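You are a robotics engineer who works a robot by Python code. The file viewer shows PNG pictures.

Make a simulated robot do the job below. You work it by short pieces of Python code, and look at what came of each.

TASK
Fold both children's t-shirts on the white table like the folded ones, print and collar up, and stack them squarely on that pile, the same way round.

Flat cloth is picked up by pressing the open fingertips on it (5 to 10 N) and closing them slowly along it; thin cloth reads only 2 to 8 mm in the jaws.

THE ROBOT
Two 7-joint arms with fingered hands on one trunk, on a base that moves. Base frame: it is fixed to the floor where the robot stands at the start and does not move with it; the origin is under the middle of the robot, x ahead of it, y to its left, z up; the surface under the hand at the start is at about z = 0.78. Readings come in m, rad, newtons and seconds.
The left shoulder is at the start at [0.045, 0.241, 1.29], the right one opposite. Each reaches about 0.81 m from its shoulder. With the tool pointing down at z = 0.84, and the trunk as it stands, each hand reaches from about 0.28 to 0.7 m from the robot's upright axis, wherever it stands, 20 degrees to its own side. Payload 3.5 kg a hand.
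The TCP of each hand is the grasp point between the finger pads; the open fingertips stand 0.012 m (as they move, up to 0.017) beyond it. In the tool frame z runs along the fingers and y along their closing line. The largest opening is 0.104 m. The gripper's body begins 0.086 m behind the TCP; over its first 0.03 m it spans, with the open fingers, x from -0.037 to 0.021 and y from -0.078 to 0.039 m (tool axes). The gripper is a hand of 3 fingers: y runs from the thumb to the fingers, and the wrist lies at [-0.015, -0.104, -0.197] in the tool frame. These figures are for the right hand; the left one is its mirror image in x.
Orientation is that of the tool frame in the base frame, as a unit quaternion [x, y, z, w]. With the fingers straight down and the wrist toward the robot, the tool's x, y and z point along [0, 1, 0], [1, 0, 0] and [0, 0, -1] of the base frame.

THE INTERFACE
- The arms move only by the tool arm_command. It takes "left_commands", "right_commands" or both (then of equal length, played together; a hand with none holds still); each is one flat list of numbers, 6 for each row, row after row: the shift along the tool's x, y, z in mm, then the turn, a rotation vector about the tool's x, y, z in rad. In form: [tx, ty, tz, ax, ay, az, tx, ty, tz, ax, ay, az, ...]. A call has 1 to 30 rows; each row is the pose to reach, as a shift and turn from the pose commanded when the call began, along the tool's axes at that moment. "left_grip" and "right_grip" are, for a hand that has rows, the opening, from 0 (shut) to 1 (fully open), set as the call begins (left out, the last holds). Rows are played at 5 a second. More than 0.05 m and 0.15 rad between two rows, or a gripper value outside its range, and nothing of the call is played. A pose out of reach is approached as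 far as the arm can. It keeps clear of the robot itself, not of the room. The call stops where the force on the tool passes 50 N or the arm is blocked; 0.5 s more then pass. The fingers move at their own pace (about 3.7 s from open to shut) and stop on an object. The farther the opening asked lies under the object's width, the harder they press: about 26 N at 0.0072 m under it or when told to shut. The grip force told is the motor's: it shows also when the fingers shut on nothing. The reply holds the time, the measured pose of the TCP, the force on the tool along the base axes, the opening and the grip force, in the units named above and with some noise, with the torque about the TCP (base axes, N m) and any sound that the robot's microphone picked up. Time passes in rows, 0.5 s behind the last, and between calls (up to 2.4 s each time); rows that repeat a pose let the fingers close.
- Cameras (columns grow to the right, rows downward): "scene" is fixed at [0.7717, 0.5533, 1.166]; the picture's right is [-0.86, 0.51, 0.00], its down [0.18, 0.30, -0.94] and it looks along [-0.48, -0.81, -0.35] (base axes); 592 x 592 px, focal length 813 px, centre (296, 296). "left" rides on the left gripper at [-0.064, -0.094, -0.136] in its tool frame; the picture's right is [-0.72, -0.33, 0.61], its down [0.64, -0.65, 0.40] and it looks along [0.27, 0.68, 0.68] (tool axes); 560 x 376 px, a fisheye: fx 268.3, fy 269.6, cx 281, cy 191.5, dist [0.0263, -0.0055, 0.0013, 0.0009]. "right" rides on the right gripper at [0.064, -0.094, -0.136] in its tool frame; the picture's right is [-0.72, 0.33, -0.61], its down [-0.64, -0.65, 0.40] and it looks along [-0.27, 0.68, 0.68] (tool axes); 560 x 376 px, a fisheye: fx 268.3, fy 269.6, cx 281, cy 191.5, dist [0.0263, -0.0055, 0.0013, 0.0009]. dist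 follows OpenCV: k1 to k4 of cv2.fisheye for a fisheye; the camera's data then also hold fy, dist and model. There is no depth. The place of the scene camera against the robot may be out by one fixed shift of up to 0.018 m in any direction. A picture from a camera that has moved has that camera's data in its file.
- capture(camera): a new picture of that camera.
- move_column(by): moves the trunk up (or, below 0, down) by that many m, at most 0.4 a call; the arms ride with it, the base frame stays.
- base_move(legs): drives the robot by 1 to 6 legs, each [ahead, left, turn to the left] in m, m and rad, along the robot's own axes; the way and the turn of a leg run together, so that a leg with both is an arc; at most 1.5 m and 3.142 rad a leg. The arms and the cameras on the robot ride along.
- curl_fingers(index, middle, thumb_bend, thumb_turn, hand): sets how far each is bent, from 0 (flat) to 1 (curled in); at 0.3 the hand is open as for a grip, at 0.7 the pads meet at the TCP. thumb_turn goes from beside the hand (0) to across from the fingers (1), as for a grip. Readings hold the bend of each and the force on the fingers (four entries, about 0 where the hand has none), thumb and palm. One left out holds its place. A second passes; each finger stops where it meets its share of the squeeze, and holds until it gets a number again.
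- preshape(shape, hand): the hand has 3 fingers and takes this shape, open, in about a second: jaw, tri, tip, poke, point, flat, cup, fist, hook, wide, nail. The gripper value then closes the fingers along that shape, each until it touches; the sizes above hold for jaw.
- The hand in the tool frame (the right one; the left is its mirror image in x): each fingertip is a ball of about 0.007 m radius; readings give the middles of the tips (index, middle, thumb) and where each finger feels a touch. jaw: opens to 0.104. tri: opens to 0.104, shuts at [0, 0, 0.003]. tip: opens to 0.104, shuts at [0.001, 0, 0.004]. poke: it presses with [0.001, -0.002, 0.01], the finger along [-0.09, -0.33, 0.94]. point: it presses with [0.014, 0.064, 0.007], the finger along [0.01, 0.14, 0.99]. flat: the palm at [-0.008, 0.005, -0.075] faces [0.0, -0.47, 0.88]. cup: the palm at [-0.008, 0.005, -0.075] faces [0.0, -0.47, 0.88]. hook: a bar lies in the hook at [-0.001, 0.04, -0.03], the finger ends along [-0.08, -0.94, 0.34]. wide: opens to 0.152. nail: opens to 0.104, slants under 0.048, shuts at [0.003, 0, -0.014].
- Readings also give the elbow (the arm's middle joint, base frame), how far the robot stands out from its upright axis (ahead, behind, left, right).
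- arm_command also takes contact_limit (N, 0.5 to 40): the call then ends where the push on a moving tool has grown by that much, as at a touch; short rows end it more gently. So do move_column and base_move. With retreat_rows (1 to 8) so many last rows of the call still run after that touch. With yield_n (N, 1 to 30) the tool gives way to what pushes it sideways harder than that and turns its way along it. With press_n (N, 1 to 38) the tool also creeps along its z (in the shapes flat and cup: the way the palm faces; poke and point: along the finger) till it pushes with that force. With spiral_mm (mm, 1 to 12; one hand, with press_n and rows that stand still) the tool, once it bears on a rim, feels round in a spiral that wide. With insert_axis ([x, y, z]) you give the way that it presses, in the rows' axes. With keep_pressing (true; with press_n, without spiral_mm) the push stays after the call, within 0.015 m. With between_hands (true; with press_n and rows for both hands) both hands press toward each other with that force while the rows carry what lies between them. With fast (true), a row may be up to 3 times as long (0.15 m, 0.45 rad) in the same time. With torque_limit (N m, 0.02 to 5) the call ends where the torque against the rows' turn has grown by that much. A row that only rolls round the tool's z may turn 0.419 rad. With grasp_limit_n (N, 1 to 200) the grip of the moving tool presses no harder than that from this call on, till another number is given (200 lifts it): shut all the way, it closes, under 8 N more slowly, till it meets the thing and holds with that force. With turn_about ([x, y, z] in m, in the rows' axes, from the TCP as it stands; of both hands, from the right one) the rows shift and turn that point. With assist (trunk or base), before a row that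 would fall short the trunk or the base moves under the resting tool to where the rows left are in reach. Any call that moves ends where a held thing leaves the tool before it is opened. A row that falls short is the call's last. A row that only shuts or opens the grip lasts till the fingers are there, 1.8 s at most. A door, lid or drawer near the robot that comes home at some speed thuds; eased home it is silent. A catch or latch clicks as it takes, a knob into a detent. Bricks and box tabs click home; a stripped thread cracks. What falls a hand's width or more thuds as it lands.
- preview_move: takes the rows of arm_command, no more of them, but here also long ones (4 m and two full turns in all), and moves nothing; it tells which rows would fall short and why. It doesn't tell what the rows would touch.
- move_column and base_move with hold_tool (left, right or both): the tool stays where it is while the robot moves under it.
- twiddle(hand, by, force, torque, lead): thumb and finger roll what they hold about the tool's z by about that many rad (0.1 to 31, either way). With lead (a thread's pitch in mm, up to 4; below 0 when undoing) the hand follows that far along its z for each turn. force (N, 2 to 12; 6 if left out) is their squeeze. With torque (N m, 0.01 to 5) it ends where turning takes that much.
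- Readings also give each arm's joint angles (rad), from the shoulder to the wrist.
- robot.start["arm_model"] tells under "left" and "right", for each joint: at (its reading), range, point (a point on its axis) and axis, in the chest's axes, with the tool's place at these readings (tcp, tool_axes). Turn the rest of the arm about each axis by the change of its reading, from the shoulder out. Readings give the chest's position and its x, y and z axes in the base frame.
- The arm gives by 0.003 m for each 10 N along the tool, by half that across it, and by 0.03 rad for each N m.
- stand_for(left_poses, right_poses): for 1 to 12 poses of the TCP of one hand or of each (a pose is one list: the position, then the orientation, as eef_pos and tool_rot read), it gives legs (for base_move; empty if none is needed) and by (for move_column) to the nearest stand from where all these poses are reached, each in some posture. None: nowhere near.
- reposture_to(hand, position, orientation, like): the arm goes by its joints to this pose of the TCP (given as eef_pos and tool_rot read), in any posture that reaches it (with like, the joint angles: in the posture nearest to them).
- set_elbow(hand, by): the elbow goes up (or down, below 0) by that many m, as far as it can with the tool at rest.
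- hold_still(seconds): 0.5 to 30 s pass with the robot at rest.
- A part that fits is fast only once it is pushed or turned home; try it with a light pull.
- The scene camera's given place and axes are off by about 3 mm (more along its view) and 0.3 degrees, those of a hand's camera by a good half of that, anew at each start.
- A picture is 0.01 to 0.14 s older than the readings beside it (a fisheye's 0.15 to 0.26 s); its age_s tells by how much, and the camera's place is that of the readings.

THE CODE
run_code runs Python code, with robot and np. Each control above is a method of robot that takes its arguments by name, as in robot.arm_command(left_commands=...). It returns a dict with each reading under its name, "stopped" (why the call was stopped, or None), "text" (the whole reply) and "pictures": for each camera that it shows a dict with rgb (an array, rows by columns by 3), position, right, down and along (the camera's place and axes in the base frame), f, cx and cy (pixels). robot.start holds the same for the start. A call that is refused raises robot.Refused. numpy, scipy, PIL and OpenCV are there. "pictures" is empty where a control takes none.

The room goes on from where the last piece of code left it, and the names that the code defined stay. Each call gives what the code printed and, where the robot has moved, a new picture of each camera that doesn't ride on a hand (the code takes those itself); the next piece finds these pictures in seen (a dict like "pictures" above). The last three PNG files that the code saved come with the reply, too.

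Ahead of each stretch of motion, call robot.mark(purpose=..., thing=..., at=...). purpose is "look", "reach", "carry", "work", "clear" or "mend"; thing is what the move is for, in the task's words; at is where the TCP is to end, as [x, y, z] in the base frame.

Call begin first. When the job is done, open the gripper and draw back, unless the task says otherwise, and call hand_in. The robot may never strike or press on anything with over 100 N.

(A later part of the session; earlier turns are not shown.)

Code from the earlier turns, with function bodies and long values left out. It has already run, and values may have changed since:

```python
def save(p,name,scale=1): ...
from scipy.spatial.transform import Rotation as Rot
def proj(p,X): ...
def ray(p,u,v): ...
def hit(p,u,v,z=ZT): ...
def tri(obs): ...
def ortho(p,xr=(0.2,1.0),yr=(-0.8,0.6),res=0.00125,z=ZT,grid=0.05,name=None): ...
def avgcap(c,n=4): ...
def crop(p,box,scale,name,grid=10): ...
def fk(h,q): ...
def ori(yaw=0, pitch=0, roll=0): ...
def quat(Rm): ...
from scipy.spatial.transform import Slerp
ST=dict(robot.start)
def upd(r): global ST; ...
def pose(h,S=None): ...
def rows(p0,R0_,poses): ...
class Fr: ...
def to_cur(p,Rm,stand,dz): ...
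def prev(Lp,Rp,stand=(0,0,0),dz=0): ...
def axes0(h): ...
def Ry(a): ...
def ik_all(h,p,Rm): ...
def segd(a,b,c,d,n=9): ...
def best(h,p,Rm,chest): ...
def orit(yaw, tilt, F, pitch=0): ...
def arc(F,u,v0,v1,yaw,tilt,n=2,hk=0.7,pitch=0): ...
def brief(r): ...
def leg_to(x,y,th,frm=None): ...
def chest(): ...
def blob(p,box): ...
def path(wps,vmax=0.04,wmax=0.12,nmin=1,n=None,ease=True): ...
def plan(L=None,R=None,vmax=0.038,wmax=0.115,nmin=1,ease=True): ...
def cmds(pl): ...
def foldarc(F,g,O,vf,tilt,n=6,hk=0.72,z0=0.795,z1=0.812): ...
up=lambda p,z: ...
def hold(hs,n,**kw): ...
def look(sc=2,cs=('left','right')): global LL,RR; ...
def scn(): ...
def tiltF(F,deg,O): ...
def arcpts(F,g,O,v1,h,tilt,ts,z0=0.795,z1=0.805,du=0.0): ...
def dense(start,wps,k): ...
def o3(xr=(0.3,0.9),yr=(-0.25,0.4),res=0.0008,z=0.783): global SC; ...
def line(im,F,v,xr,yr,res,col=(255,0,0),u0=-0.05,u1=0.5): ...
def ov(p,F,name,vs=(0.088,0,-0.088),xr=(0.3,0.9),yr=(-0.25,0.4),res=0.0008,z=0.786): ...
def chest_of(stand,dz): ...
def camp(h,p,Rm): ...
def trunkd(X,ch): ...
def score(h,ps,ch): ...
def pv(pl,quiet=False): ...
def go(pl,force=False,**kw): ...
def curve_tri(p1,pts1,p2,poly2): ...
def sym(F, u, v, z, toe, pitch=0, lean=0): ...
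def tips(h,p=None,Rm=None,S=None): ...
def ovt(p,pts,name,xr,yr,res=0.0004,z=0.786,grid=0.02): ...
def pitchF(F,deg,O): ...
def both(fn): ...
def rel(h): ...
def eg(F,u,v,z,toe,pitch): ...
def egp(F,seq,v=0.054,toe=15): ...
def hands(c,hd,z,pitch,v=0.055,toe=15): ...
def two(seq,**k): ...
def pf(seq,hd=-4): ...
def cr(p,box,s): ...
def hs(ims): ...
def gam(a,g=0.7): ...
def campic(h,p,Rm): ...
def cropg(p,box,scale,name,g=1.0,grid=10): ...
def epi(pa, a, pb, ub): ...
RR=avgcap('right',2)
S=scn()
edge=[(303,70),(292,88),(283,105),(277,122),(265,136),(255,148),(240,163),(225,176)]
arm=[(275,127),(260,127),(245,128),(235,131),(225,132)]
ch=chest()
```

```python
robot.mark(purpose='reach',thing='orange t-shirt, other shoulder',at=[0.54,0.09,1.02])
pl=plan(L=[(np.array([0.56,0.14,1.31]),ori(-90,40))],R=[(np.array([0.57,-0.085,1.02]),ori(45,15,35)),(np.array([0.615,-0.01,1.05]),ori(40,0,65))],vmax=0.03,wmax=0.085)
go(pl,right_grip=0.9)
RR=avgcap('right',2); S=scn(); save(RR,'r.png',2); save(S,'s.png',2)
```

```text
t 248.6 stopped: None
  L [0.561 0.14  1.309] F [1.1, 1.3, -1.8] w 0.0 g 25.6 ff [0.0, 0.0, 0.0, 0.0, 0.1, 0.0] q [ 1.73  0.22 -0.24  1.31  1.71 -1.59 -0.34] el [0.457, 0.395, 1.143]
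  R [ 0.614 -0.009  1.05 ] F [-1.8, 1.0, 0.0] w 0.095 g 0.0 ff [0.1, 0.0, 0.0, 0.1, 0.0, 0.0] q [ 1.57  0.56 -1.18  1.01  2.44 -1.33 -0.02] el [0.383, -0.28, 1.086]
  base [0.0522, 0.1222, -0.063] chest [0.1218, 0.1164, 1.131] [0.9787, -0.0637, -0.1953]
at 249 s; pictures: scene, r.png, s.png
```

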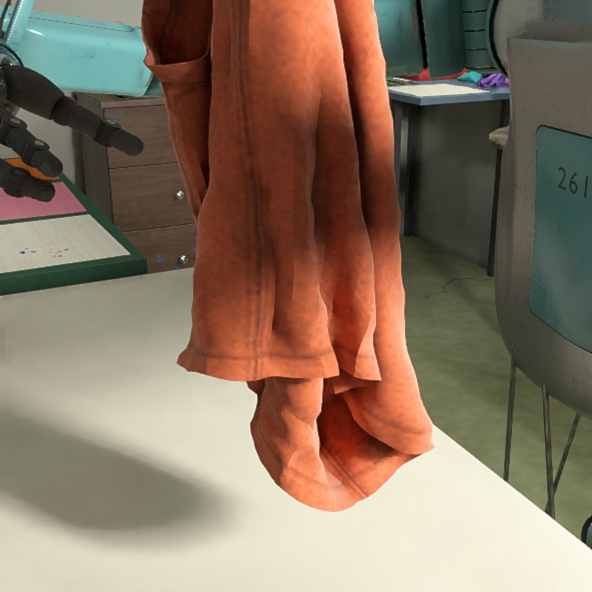

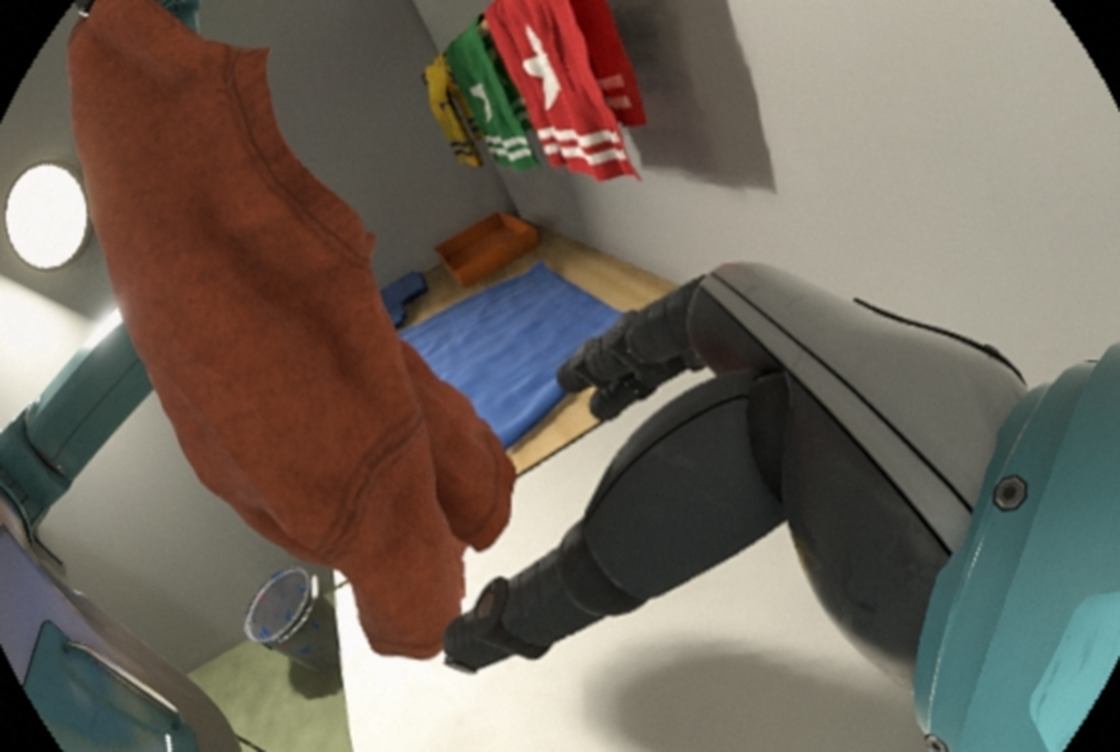

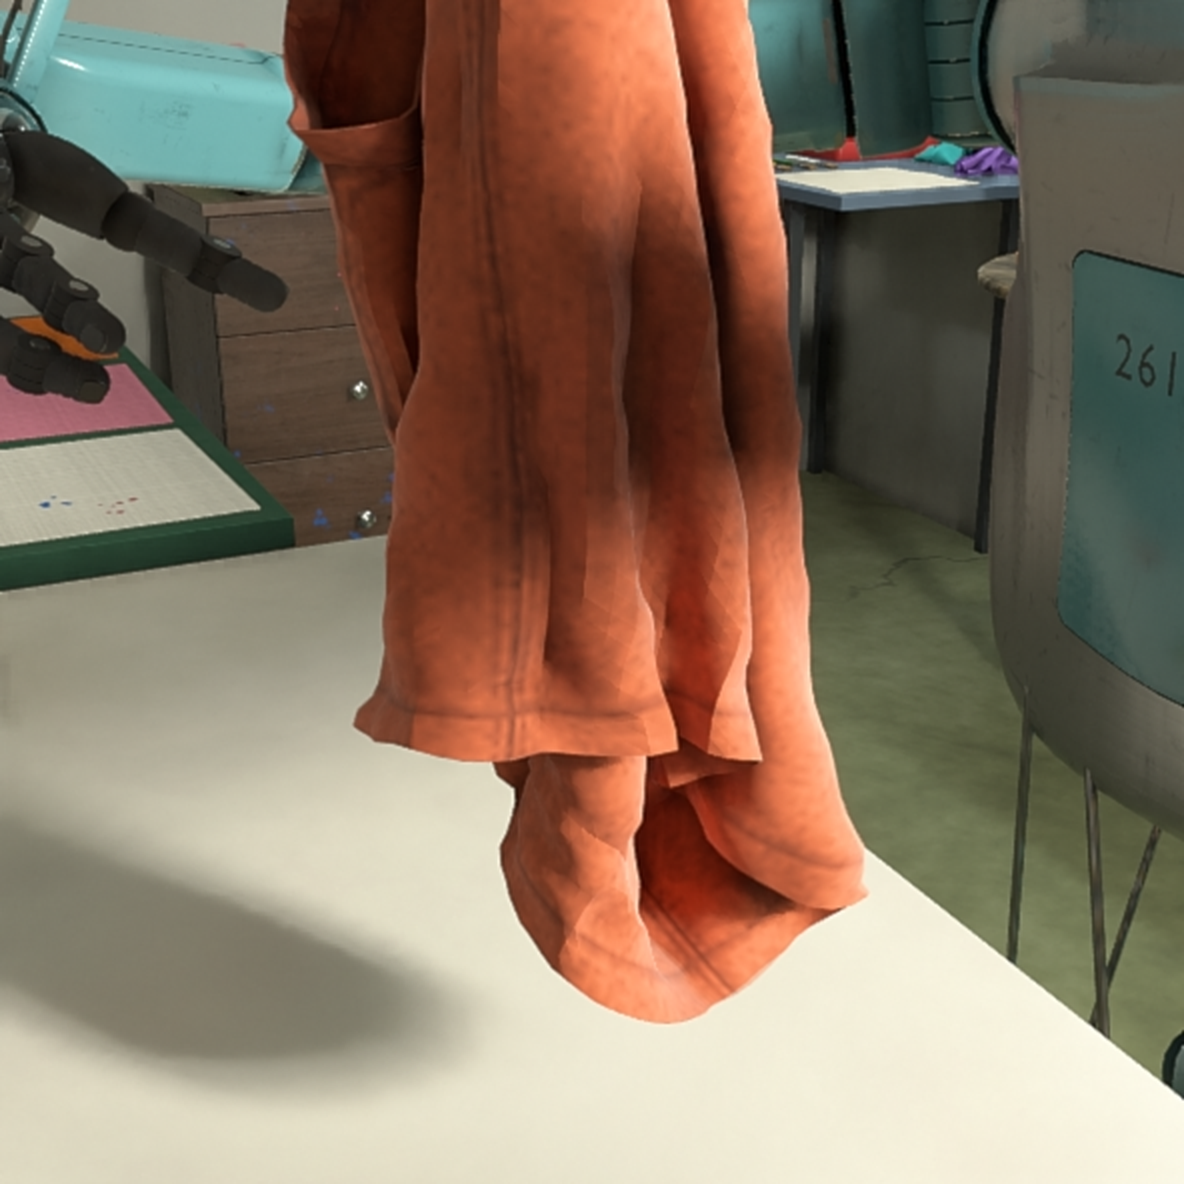

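```python
RR=avgcap('right',2); S=scn()
cropg(S,(120,0,260,300),4,'a.png',g=0.55,grid=20)
cropg(RR,(80,60,290,340),4,'b.png',g=0.55,grid=10)
print(RR['position'])
```

```text
[ 0.603 -0.144  1.165]
at 249 s; pictures: a.png, b.png
```

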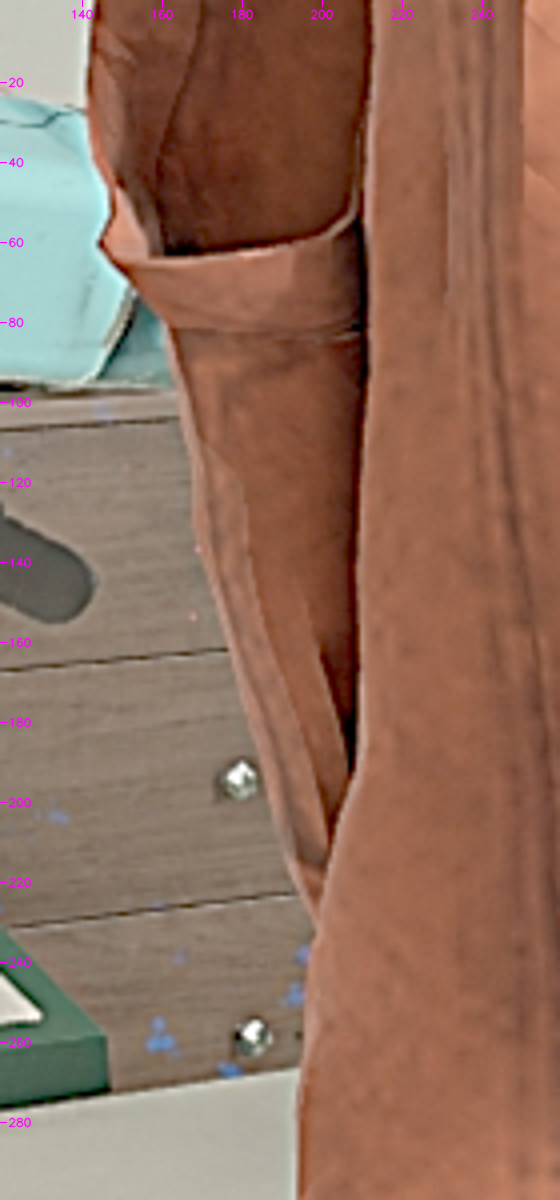

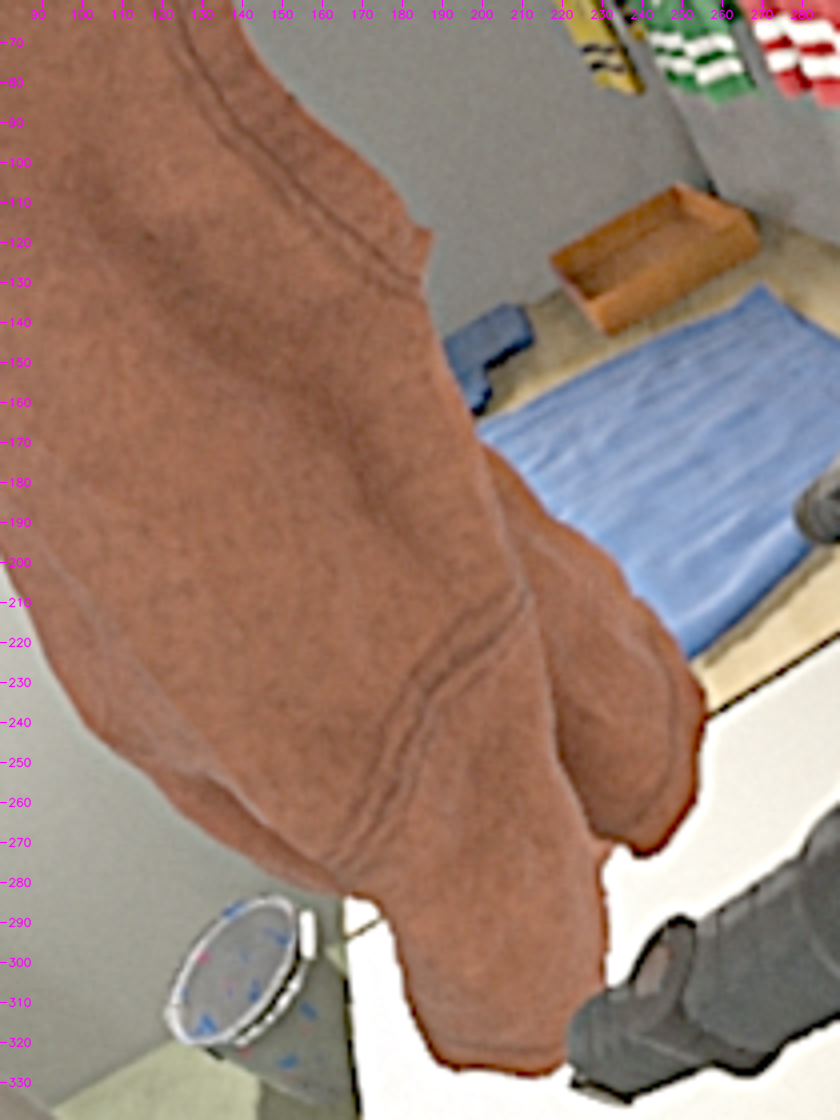

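```python
print('collar',tri([(S,145,60),(RR,187,117)]))
print('collar seam',tri([(S,161,80),(RR,185,131)]))
print('shoulder',tri([(S,194,215),(RR,211,208)]))
for uv in [(211,208),(185,232),(165,276),(220,250),(205,328)]:
    print(uv,[hit(RR,*uv,z=z).round(3) for z in (1.03,1.02,1.01,0.92)])
print('left lobe edge',[hit(RR,255,240,z=z).round(3) for z in (0.93,0.92)],tri([(S,178,362),(RR,255,240)]))
```

```text
collar (array([0.619, 0.107, 1.127]), [np.float64(0.0013388426367829949), np.float64(0.0013388426367831792)])
collar seam (array([0.611, 0.11 , 1.116]), [np.float64(0.00160530118870058), np.float64(0.0016053011887002821)])
shoulder (array([0.592, 0.109, 1.034]), [np.float64(0.002793116368235775), np.float64(0.002793116368235671)])
(211, 208) [array([0.589, 0.12 , 1.03 ]), array([0.588, 0.14 , 1.02 ]), array([0.587, 0.159, 1.01 ]), array([0.578, 0.335, 0.92 ])]
(185, 232) [array([0.552, 0.109, 1.03 ]), array([0.548, 0.127, 1.02 ]), array([0.545, 0.146, 1.01 ]), array([0.51 , 0.314, 0.92 ])]
(165, 276) [array([0.52 , 0.062, 1.03 ]), array([0.513, 0.077, 1.02 ]), array([0.507, 0.092, 1.01 ]), array([0.451, 0.229, 0.92 ])]
(220, 250) [array([0.578, 0.046, 1.03 ]), array([0.576, 0.06 , 1.02 ]), array([0.574, 0.074, 1.01 ]), array([0.557, 0.2  , 0.92 ])]
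(205, 328) [array([ 0.543, -0.019,  1.03 ]), array([ 0.539, -0.01 ,  1.02 ]), array([ 0.534, -0.   ,  1.01 ]), array([0.494, 0.083, 0.92 ])]
left lobe edge [array([0.611, 0.158, 0.93 ]), array([0.611, 0.17 , 0.92 ])] (array([0.614, 0.131, 0.949]), [np.float64(0.004753729238745089), np.float64(0.0047537292387447696)])
at 249 s; pictures: none, as the robot has not moved
```

```python
ch=chest()
for a in (140,150,160,170,180):
    print('R',a,[ (e,[round(float(score('right',[(np.array(P),ori(a-90,0,90-e))],ch)),2) for P in [(0.576,0.103,1.03),(0.63,0.09,1.06)]]) for e in (25,40,55)])
print(ST['right_fingertips'])
```

```text
R 140 [(25, [0.56, 0.04]), (40, [0.74, 0.2]), (55, [0.83, 0.4])]
R 150 [(25, [0.22, -0.15]), (40, [0.42, -0.06]), (55, [0.68, 0.12])]
R 160 [(25, [-0.05, -0.31]), (40, [0.12, -0.21]), (55, [0.4, -0.07])]
R 170 [(25, [-0.2, -0.45]), (40, [-0.08, -0.34]), (55, [0.15, -0.2])]
R 180 [(25, [-0.33, -0.58]), (40, [-0.2, -0.47]), (55, [-0.04, -0.31])]
[[0.0058, 0.0538, 0.0042], [-0.0113, 0.054, 0.0046], [0.0001, -0.0552, 0.0033]]
at 249 s; pictures: none, as the robot has not moved
```

```python
O=ori(60,0,44)
pl=plan(R=[(np.array([0.625,0.055,1.052]),ori(50,0,46)),(np.array([0.607,0.093,1.042]),ori(57,0,44)),(np.array([0.571,0.102,1.03]),O)],vmax=0.018,wmax=0.08)
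go(pl,right_grip=0.58)
RR=avgcap('right',2); S=scn(); save(RR,'r.png',2); cropg(S,(60,0,330,330),3,'a.png',g=0.6,grid=20)
```

```text
t 251.8 stopped: None
  L [0.56  0.14  1.309] F [1.1, 1.3, -1.5] w 0.0 g 25.8 ff [0.1, 0.0, 0.0, 0.0, 0.0, 0.0] q [ 1.72  0.22 -0.24  1.31  1.71 -1.59 -0.34] el [0.457, 0.395, 1.143]
  R [0.57  0.102 1.03 ] F [-1.5, 0.6, -0.1] w 0.061 g 0.1 ff [0.0, 0.0, 0.0, 0.1, 0.1, 0.0] q [ 1.7   0.32 -1.31  1.09  2.26 -1.32 -0.13] el [0.415, -0.213, 1.116]
  base [0.0522, 0.1222, -0.063] chest [0.1214, 0.1166, 1.1317] [0.9788, -0.0637, -0.1945]
at 252 s; pictures: scene, r.png, a.png
```

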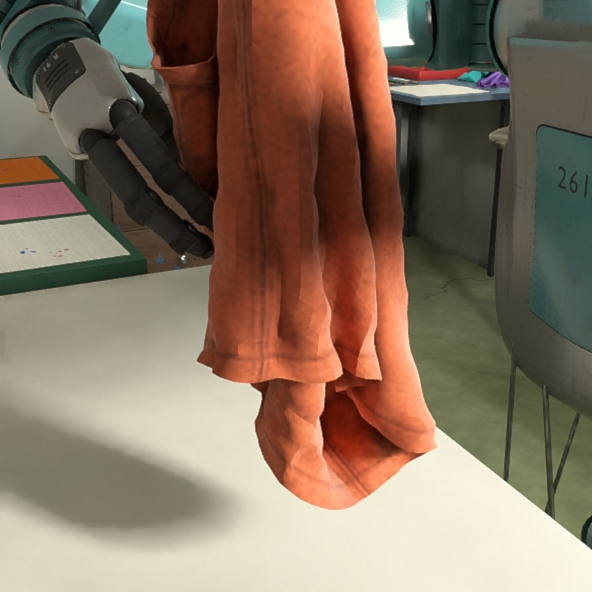

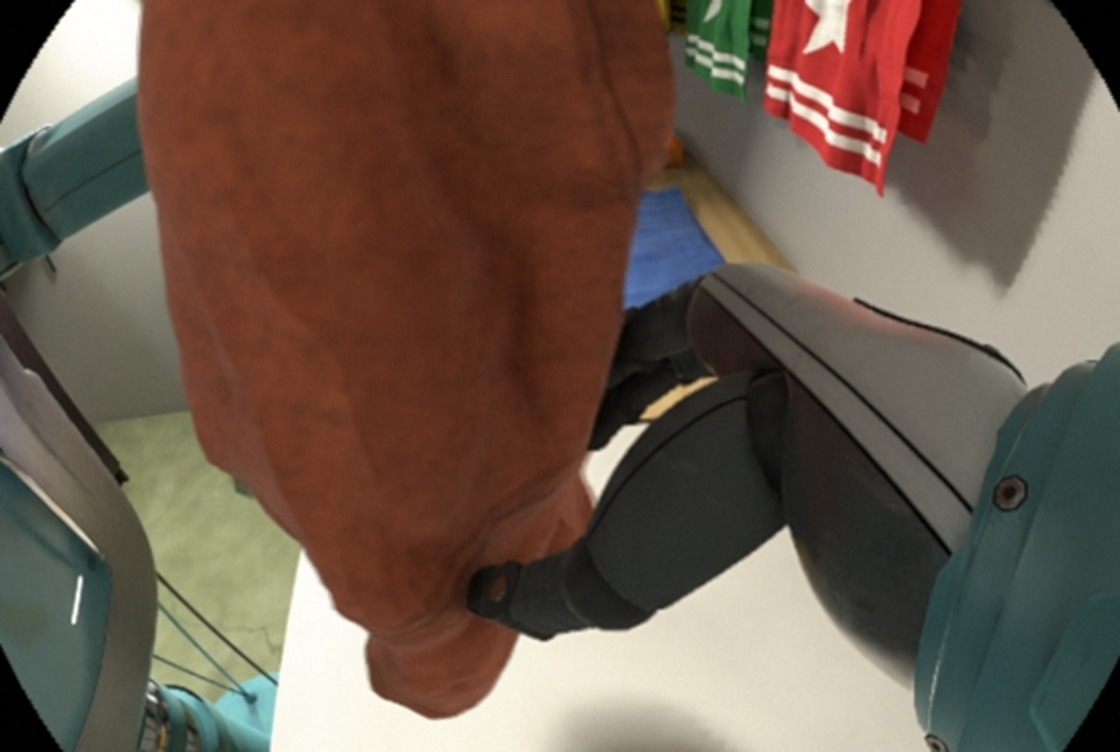

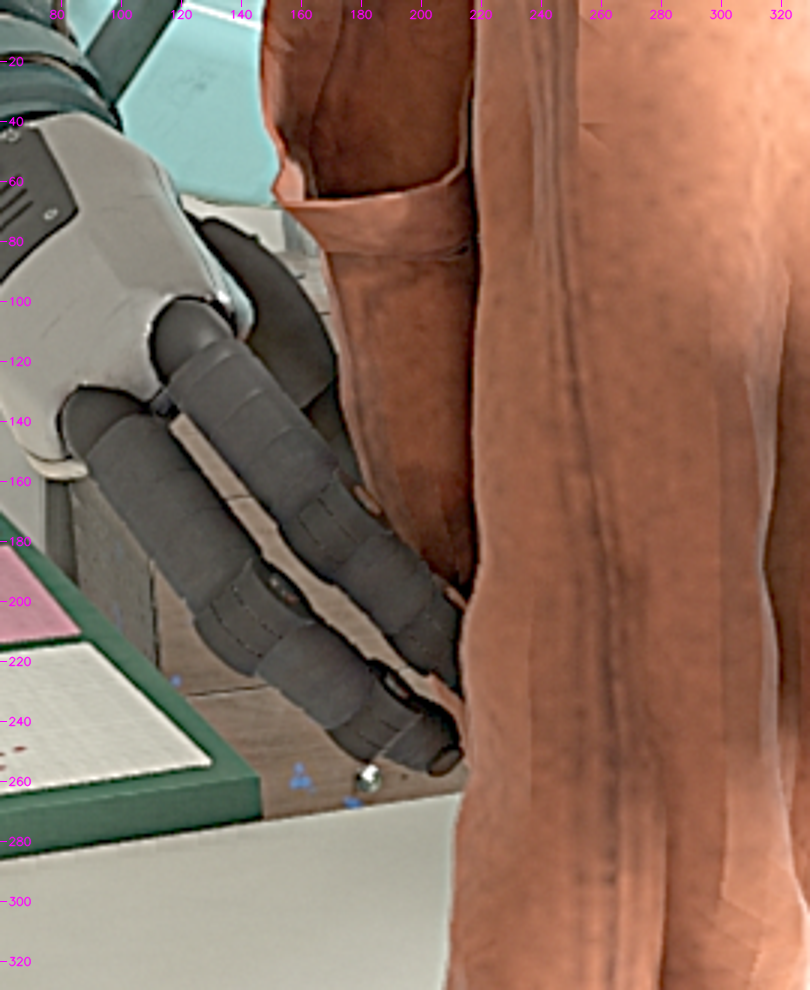

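```python
p0,R0=pose('right')
pl={'right':[(p0+np.array([-0.011,0.0,0.0])*min(1,(i+1)/3),R0) for i in range(11)]}
go(pl,right_grip=0)
print(ST['right_fingertips'])
RR=avgcap('right',2); S=scn(); save(RR,'r.png',2); cropg(S,(60,0,330,330),3,'a.png',g=0.6,grid=20)
```

```text
t 255.3 stopped: None
  L [0.561 0.14  1.309] F [1.9, 1.0, -1.7] w 0.0 g 25.8 ff [0.1, 0.0, 0.1, 0.0, 0.0, 0.0] q [ 1.72  0.22 -0.24  1.31  1.71 -1.59 -0.34] el [0.457, 0.395, 1.143]
  R [0.56  0.102 1.03 ] F [-1.6, 0.8, 0.2] w 0.0 g 25.4 ff [0.0, 0.0, 0.0, 0.0, 0.1, 0.0] q [ 1.69  0.35 -1.31  1.17  2.25 -1.29 -0.09] el [0.412, -0.222, 1.114]
  base [0.0522, 0.1222, -0.063] chest [0.1217, 0.1166, 1.1316] [0.9788, -0.0637, -0.1948]
[[0.0075, 0.0037, 0.0041], [-0.0113, 0.0025, 0.0041], [0.0002, -0.0114, 0.0043]]
at 255 s; pictures: scene, r.png, a.png
```

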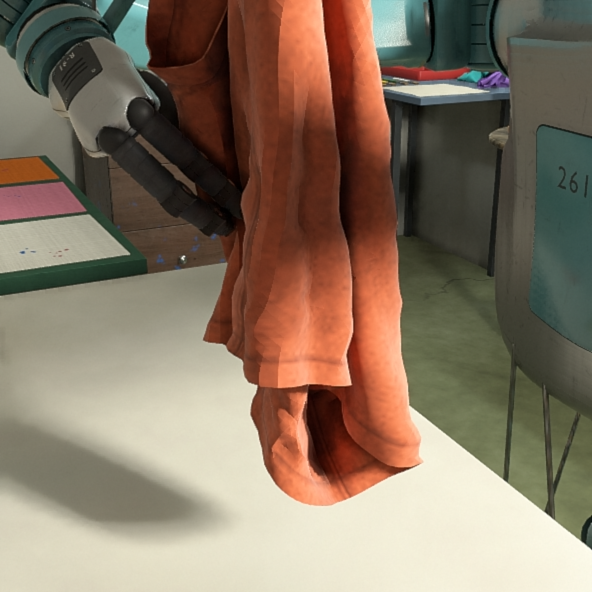

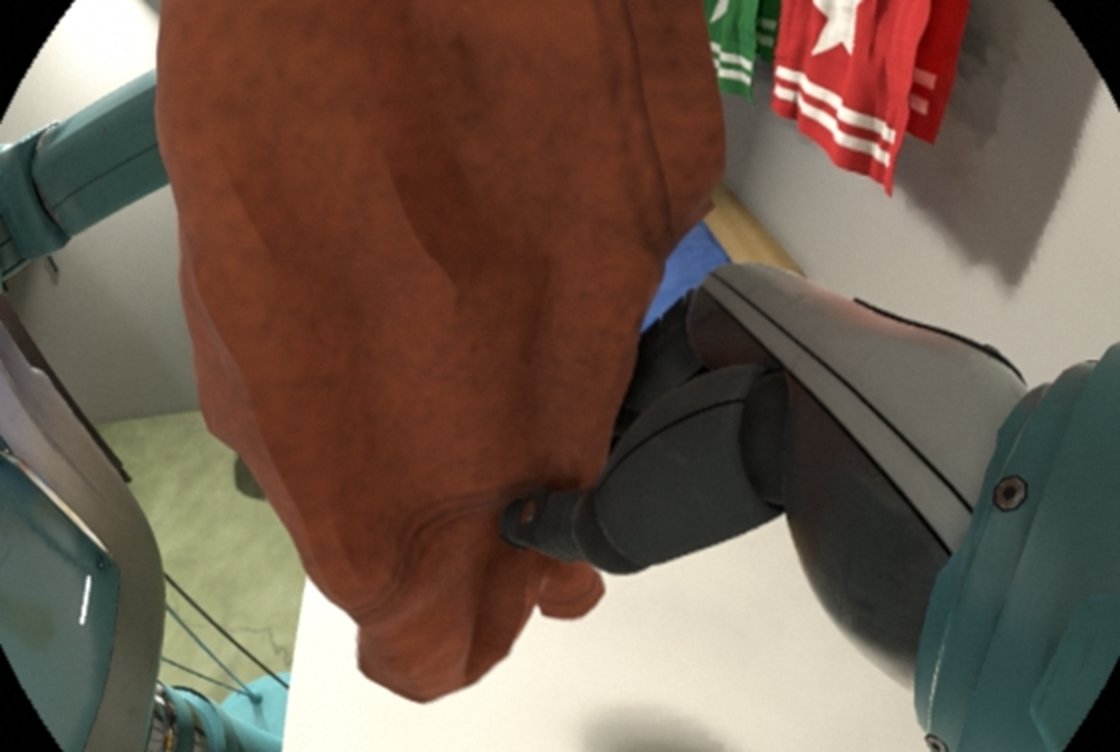

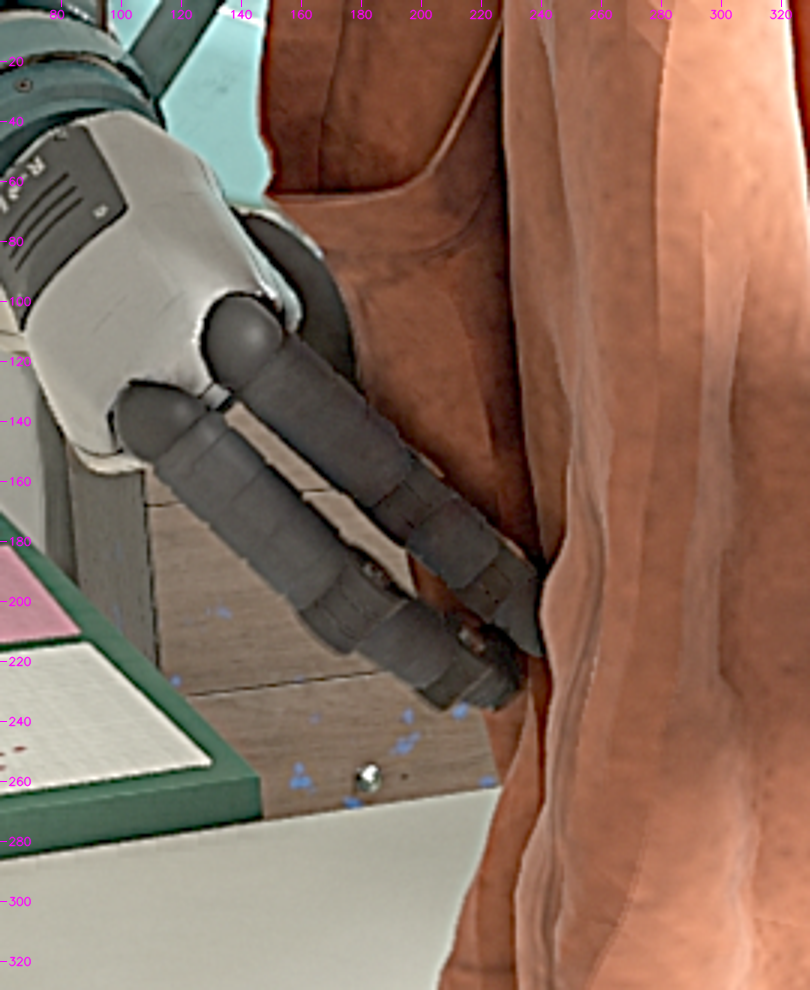

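```python
F=Fr((0.372,0.065),-4.5)
robot.mark(purpose='work',thing='orange t-shirt, spread it by both shoulders',at=list(F(0.15,-0.138,1.29)))
pl0,Rl0=pose('left'); p0,R0=pose('right')
Lend=F(0.15,0.138,1.29); Rend=F(0.15,-0.138,1.29)
d0=(p0-pl0); d1=(Rend-Lend); n=16
OL=ori(-65,35); OR=ori(15,35,-5)
sL=Slerp([0,1],Rot.from_matrix([Rl0,OL])); sR=Slerp([0,1],Rot.from_matrix([R0,OR]))
ll=[];rr=[]
for i in range(1,n+1):
    t=i/n; t=t-0.3*np.sin(2*np.pi*t)/(2*np.pi)
    a=np.arccos(d0@d1/np.linalg.norm(d0)/np.linalg.norm(d1))
    d=(np.sin((1-t)*a)*d0+np.sin(t*a)*d1)/np.sin(a)*(1-0.03*np.sin(np.pi*t))
    L=pl0+(Lend-pl0)*t
    ll.append((L,sL(t).as_matrix())); rr.append((L+d+np.array([0.03,0,0])*np.sin(np.pi*t),sR(t).as_matrix()))
print(max(np.linalg.norm(a[0]-b[0]) for a,b in zip(ll,rr)),score('left',ll[::3],chest()),score('right',rr[::3],chest()))
go({'left':ll,'right':rr})
look(); S=scn(); save(S,'s.png',2)
```

```text
0.28025789894133946 0.7046803334011749 0.37245277039518365
t 259.2 stopped: None
  L [0.532 0.191 1.291] F [0.2, -0.7, -1.4] w 0.0 g 26.3 ff [0.1, 0.0, 0.0, 0.0, 0.0, 0.1] q [ 1.66  0.45 -0.27  1.8   1.5  -1.59  0.16] el [0.441, 0.461, 1.128]
  R [ 0.511 -0.086  1.29 ] F [1.2, 1.2, -1.0] w 0.0 g 26.2 ff [0.1, 0.0, 0.1, 0.0, 0.1, 0.1] q [ 2.41  1.   -1.23  2.14  1.35 -1.34  0.89] el [0.252, -0.373, 1.247]
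  base [0.0521, 0.1222, -0.063] chest [0.1217, 0.1164, 1.1318] [0.9788, -0.0637, -0.1947]
at 260 s; pictures: scene, l.png, r.png, s.png
```

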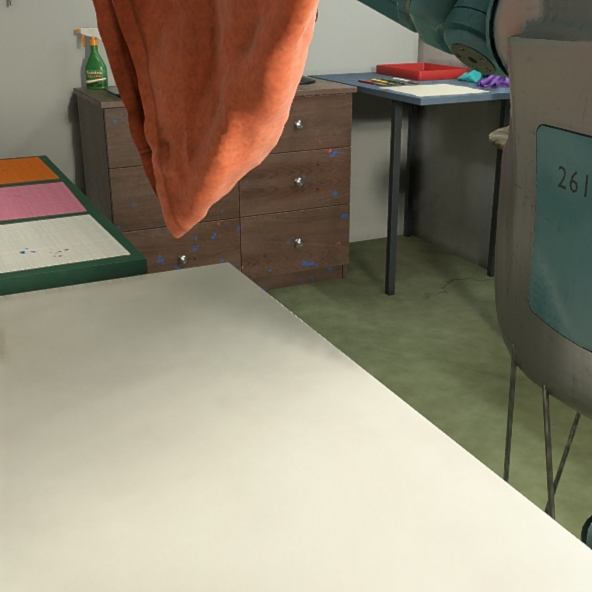

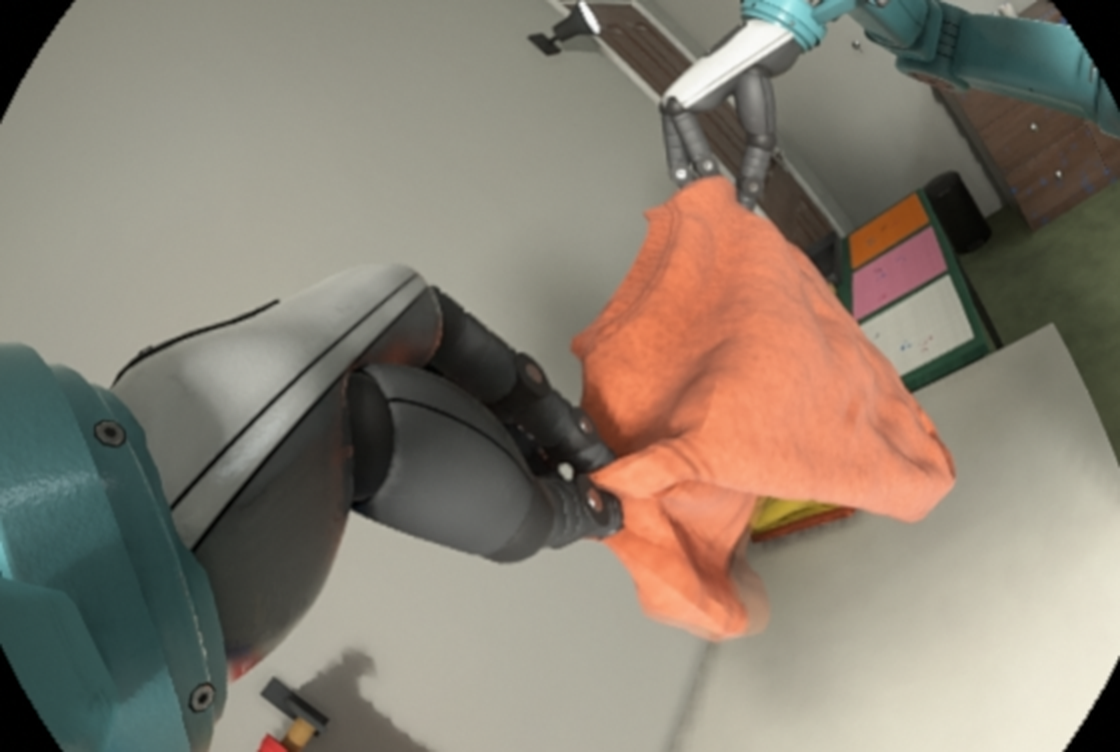

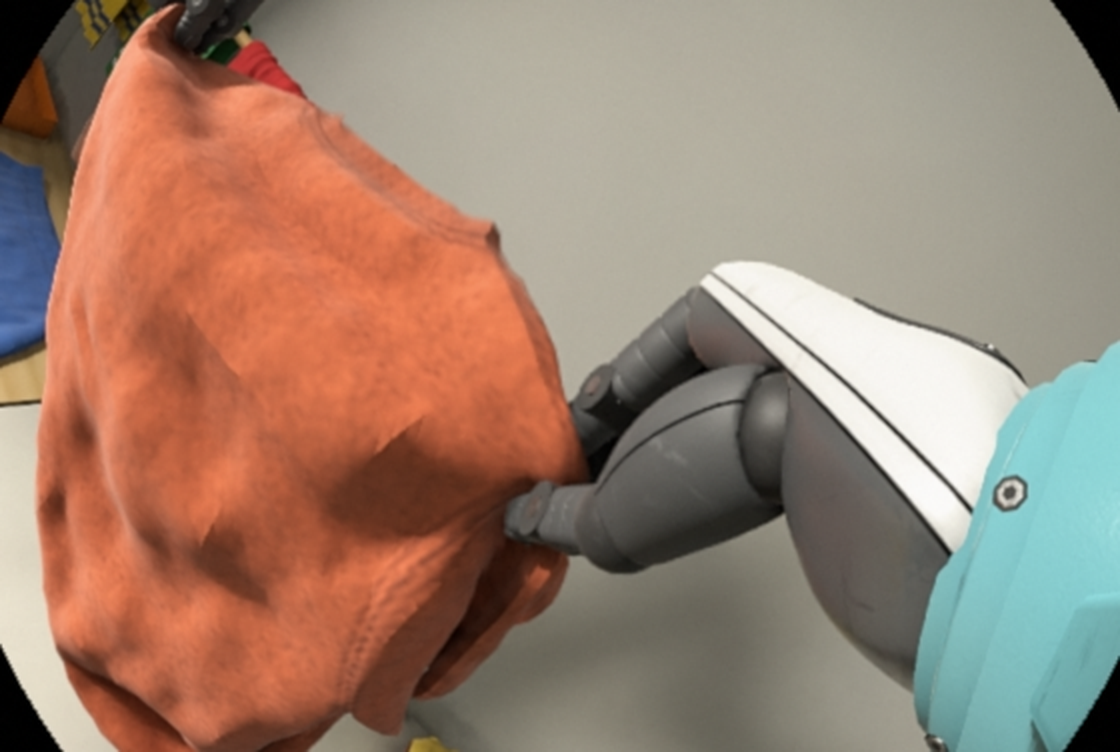

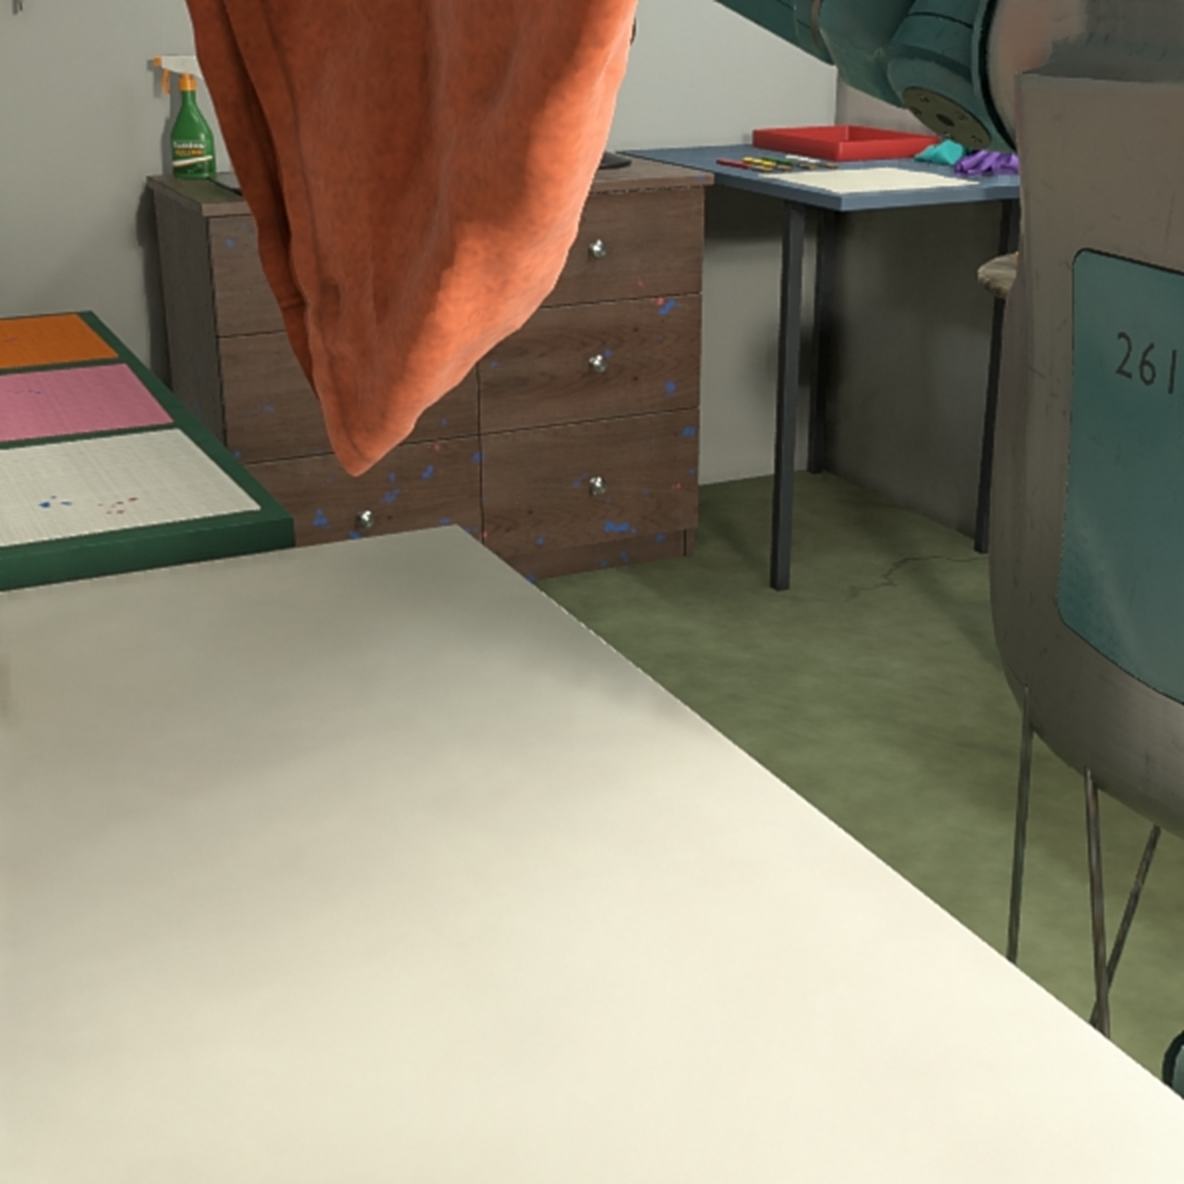

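```python
robot.mark(purpose='mend',thing='orange t-shirt, free the fold caught with the shoulder',at=[0.565,0.04,1.06])
def swing(Lend,OL,Rend,OR,n,bulge=0.02):
    pl0,Rl0=pose('left'); p0,R0=pose('right'); d0=p0-pl0; d1=Rend-Lend
    sL=Slerp([0,1],Rot.from_matrix([Rl0,OL])); sR=Slerp([0,1],Rot.from_matrix([R0,OR])); ll=[];rr=[]
    a=np.arccos(d0@d1/np.linalg.norm(d0)/np.linalg.norm(d1))
    for i in range(1,n+1):
        t=i/n; t=t-0.3*np.sin(2*np.pi*t)/(2*np.pi)
        d=(np.sin((1-t)*a)*d0+np.sin(t*a)*d1)/np.sin(a)*(1-0.03*np.sin(np.pi*t)); L=pl0+(Lend-pl0)*t
        ll.append((L,sL(t).as_matrix())); rr.append((L+d+np.array([bulge,0,0])*np.sin(np.pi*t),sR(t).as_matrix()))
    return {'left':ll,'right':rr}
Le=np.array([0.535,0.17,1.30]); Re=Le+0.278*np.array([0.2,-0.42,-0.885])
print(Re,score('right',[(Re,ori(52,0,38))],chest()))
go(swing(Le,ori(-65,35),Re,ori(52,0,38),14))
RR=avgcap('right',2); S=scn(); save(RR,'r.png',2); cropg(S,(30,0,400,420),3,'a.png',g=0.6,grid=20)
```

```text
[0.591 0.053 1.054] 0.6869334616403995
t 263.3 stopped: None
  L [0.535 0.17  1.3  ] F [0.7, 0.5, -1.5] w 0.0 g 25.7 ff [0.0, 0.1, 0.0, 0.0, 0.1, 0.0] q [ 1.7   0.4  -0.31  1.78  1.45 -1.56  0.18] el [0.446, 0.447, 1.136]
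  R [0.59  0.054 1.053] F [-0.8, 1.0, -0.3] w 0.0 g 26.0 ff [0.1, 0.0, 0.1, 0.0, 0.0, 0.0] q [ 1.76  0.47 -1.29  1.2   2.18 -1.28 -0.04] el [0.4, -0.254, 1.132]
  base [0.0522, 0.1222, -0.063] chest [0.1218, 0.1164, 1.131] [0.9787, -0.0637, -0.1953]
at 263 s; pictures: scene, r.png, a.png
```

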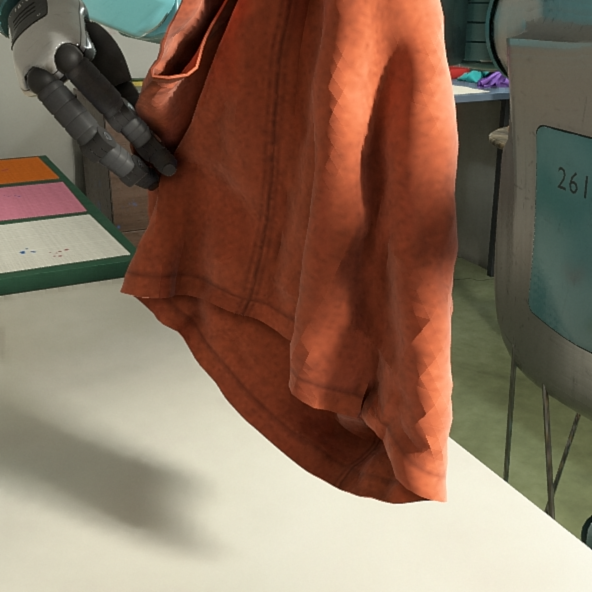

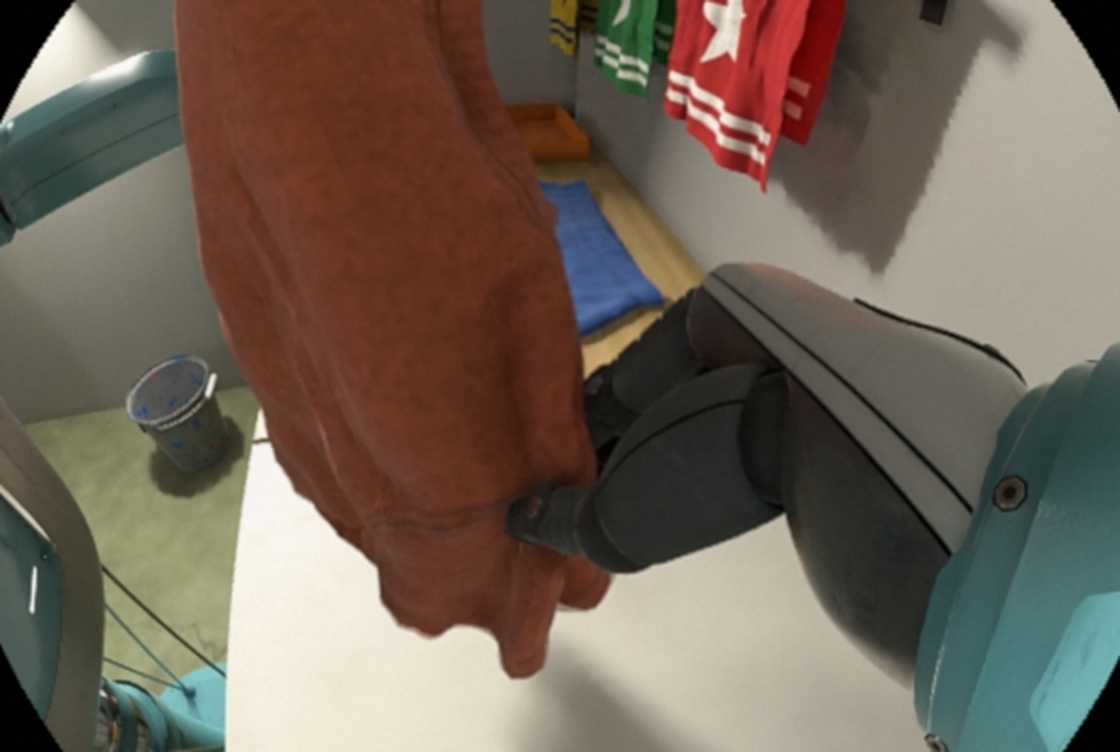

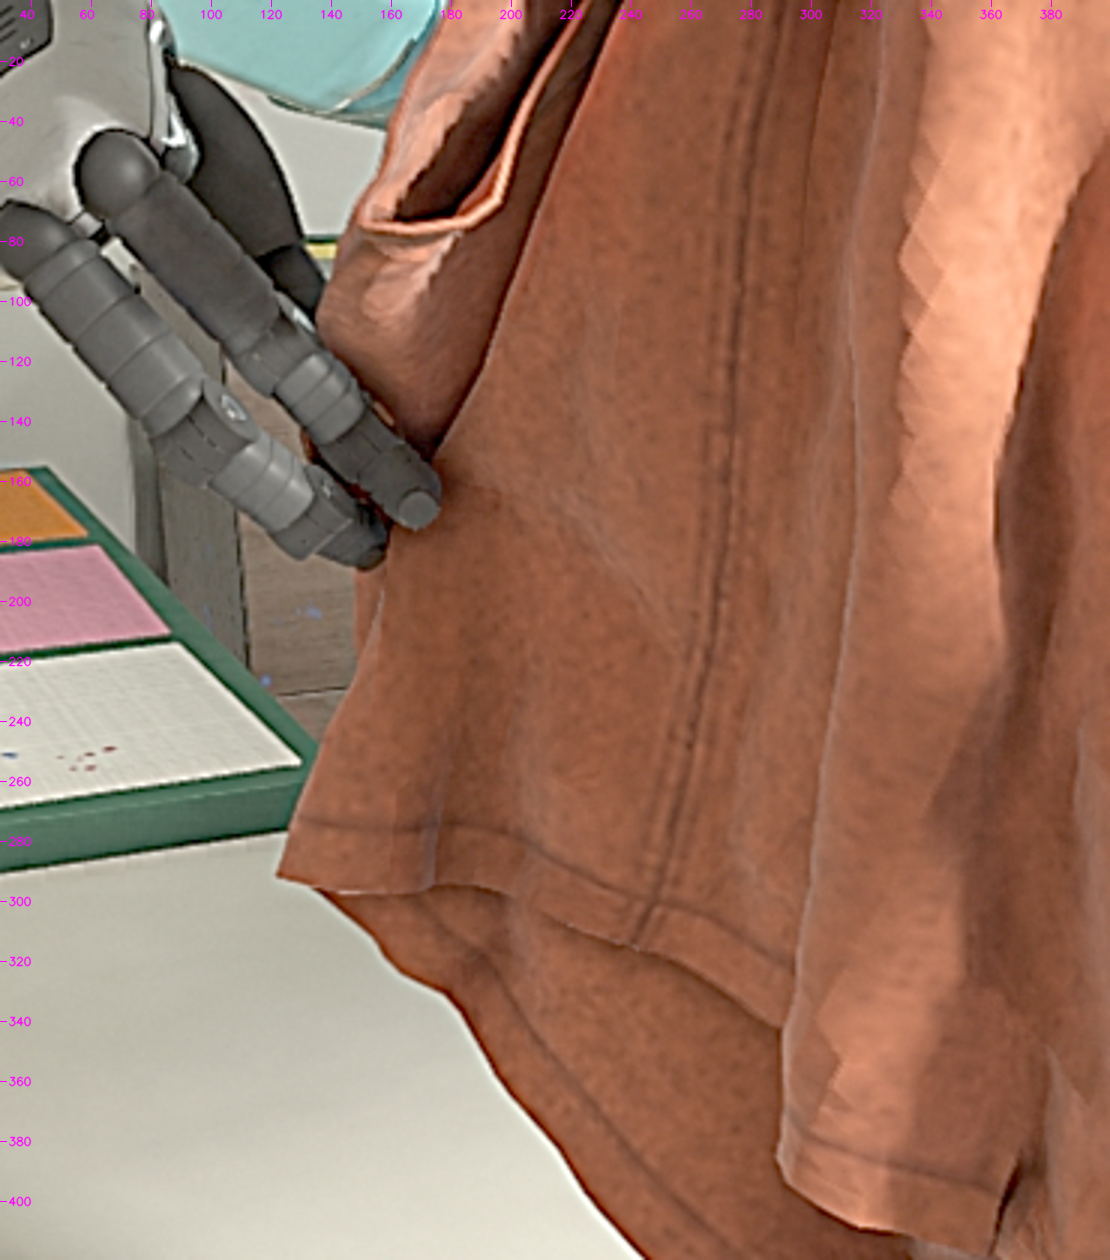

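```python
print(ST['right_bend'],ST['right_fingertips'])
r=upd(robot.curl_fingers(hand='right',index=0.55)); brief(r)
print(ST['right_bend'],ST['right_fingertips'])
RR=avgcap('right',2); S=scn(); save(RR,'r.png',2); cropg(S,(30,0,400,420),3,'a.png',g=0.6,grid=20)
```

```text
[0.7, 0.71, 0.7, 1.0] [[0.0075, 0.0037, 0.0041], [-0.0097, 0.0022, 0.004], [-0.0006, -0.0091, 0.0025]]
t 266.2 stopped: None
  L [0.535 0.17  1.3  ] F [0.5, 0.6, -1.3] w 0.0 g 25.5 ff [0.0, 0.0, 0.0, 0.0, 0.1, 0.0] q [ 1.7   0.4  -0.31  1.78  1.45 -1.56  0.18] el [0.446, 0.447, 1.136]
  R [0.59  0.054 1.053] F [-0.8, 0.6, -0.5] w 0.0088 g 0.1 ff [0.0, 0.0, 0.0, 0.0, 0.0, 0.0] q [ 1.76  0.47 -1.29  1.21  2.18 -1.28 -0.04] el [0.4, -0.254, 1.132]
  base [0.0522, 0.1222, -0.063] chest [0.1219, 0.1165, 1.131] [0.9786, -0.0637, -0.1954]
[0.45, 0.74, 0.84, 1.0] [[0.0068, 0.0362, 0.0065], [-0.0098, -0.0047, -0.0002], [0.0069, 0.0207, -0.01]]
at 266 s; pictures: scene, r.png, a.png
```

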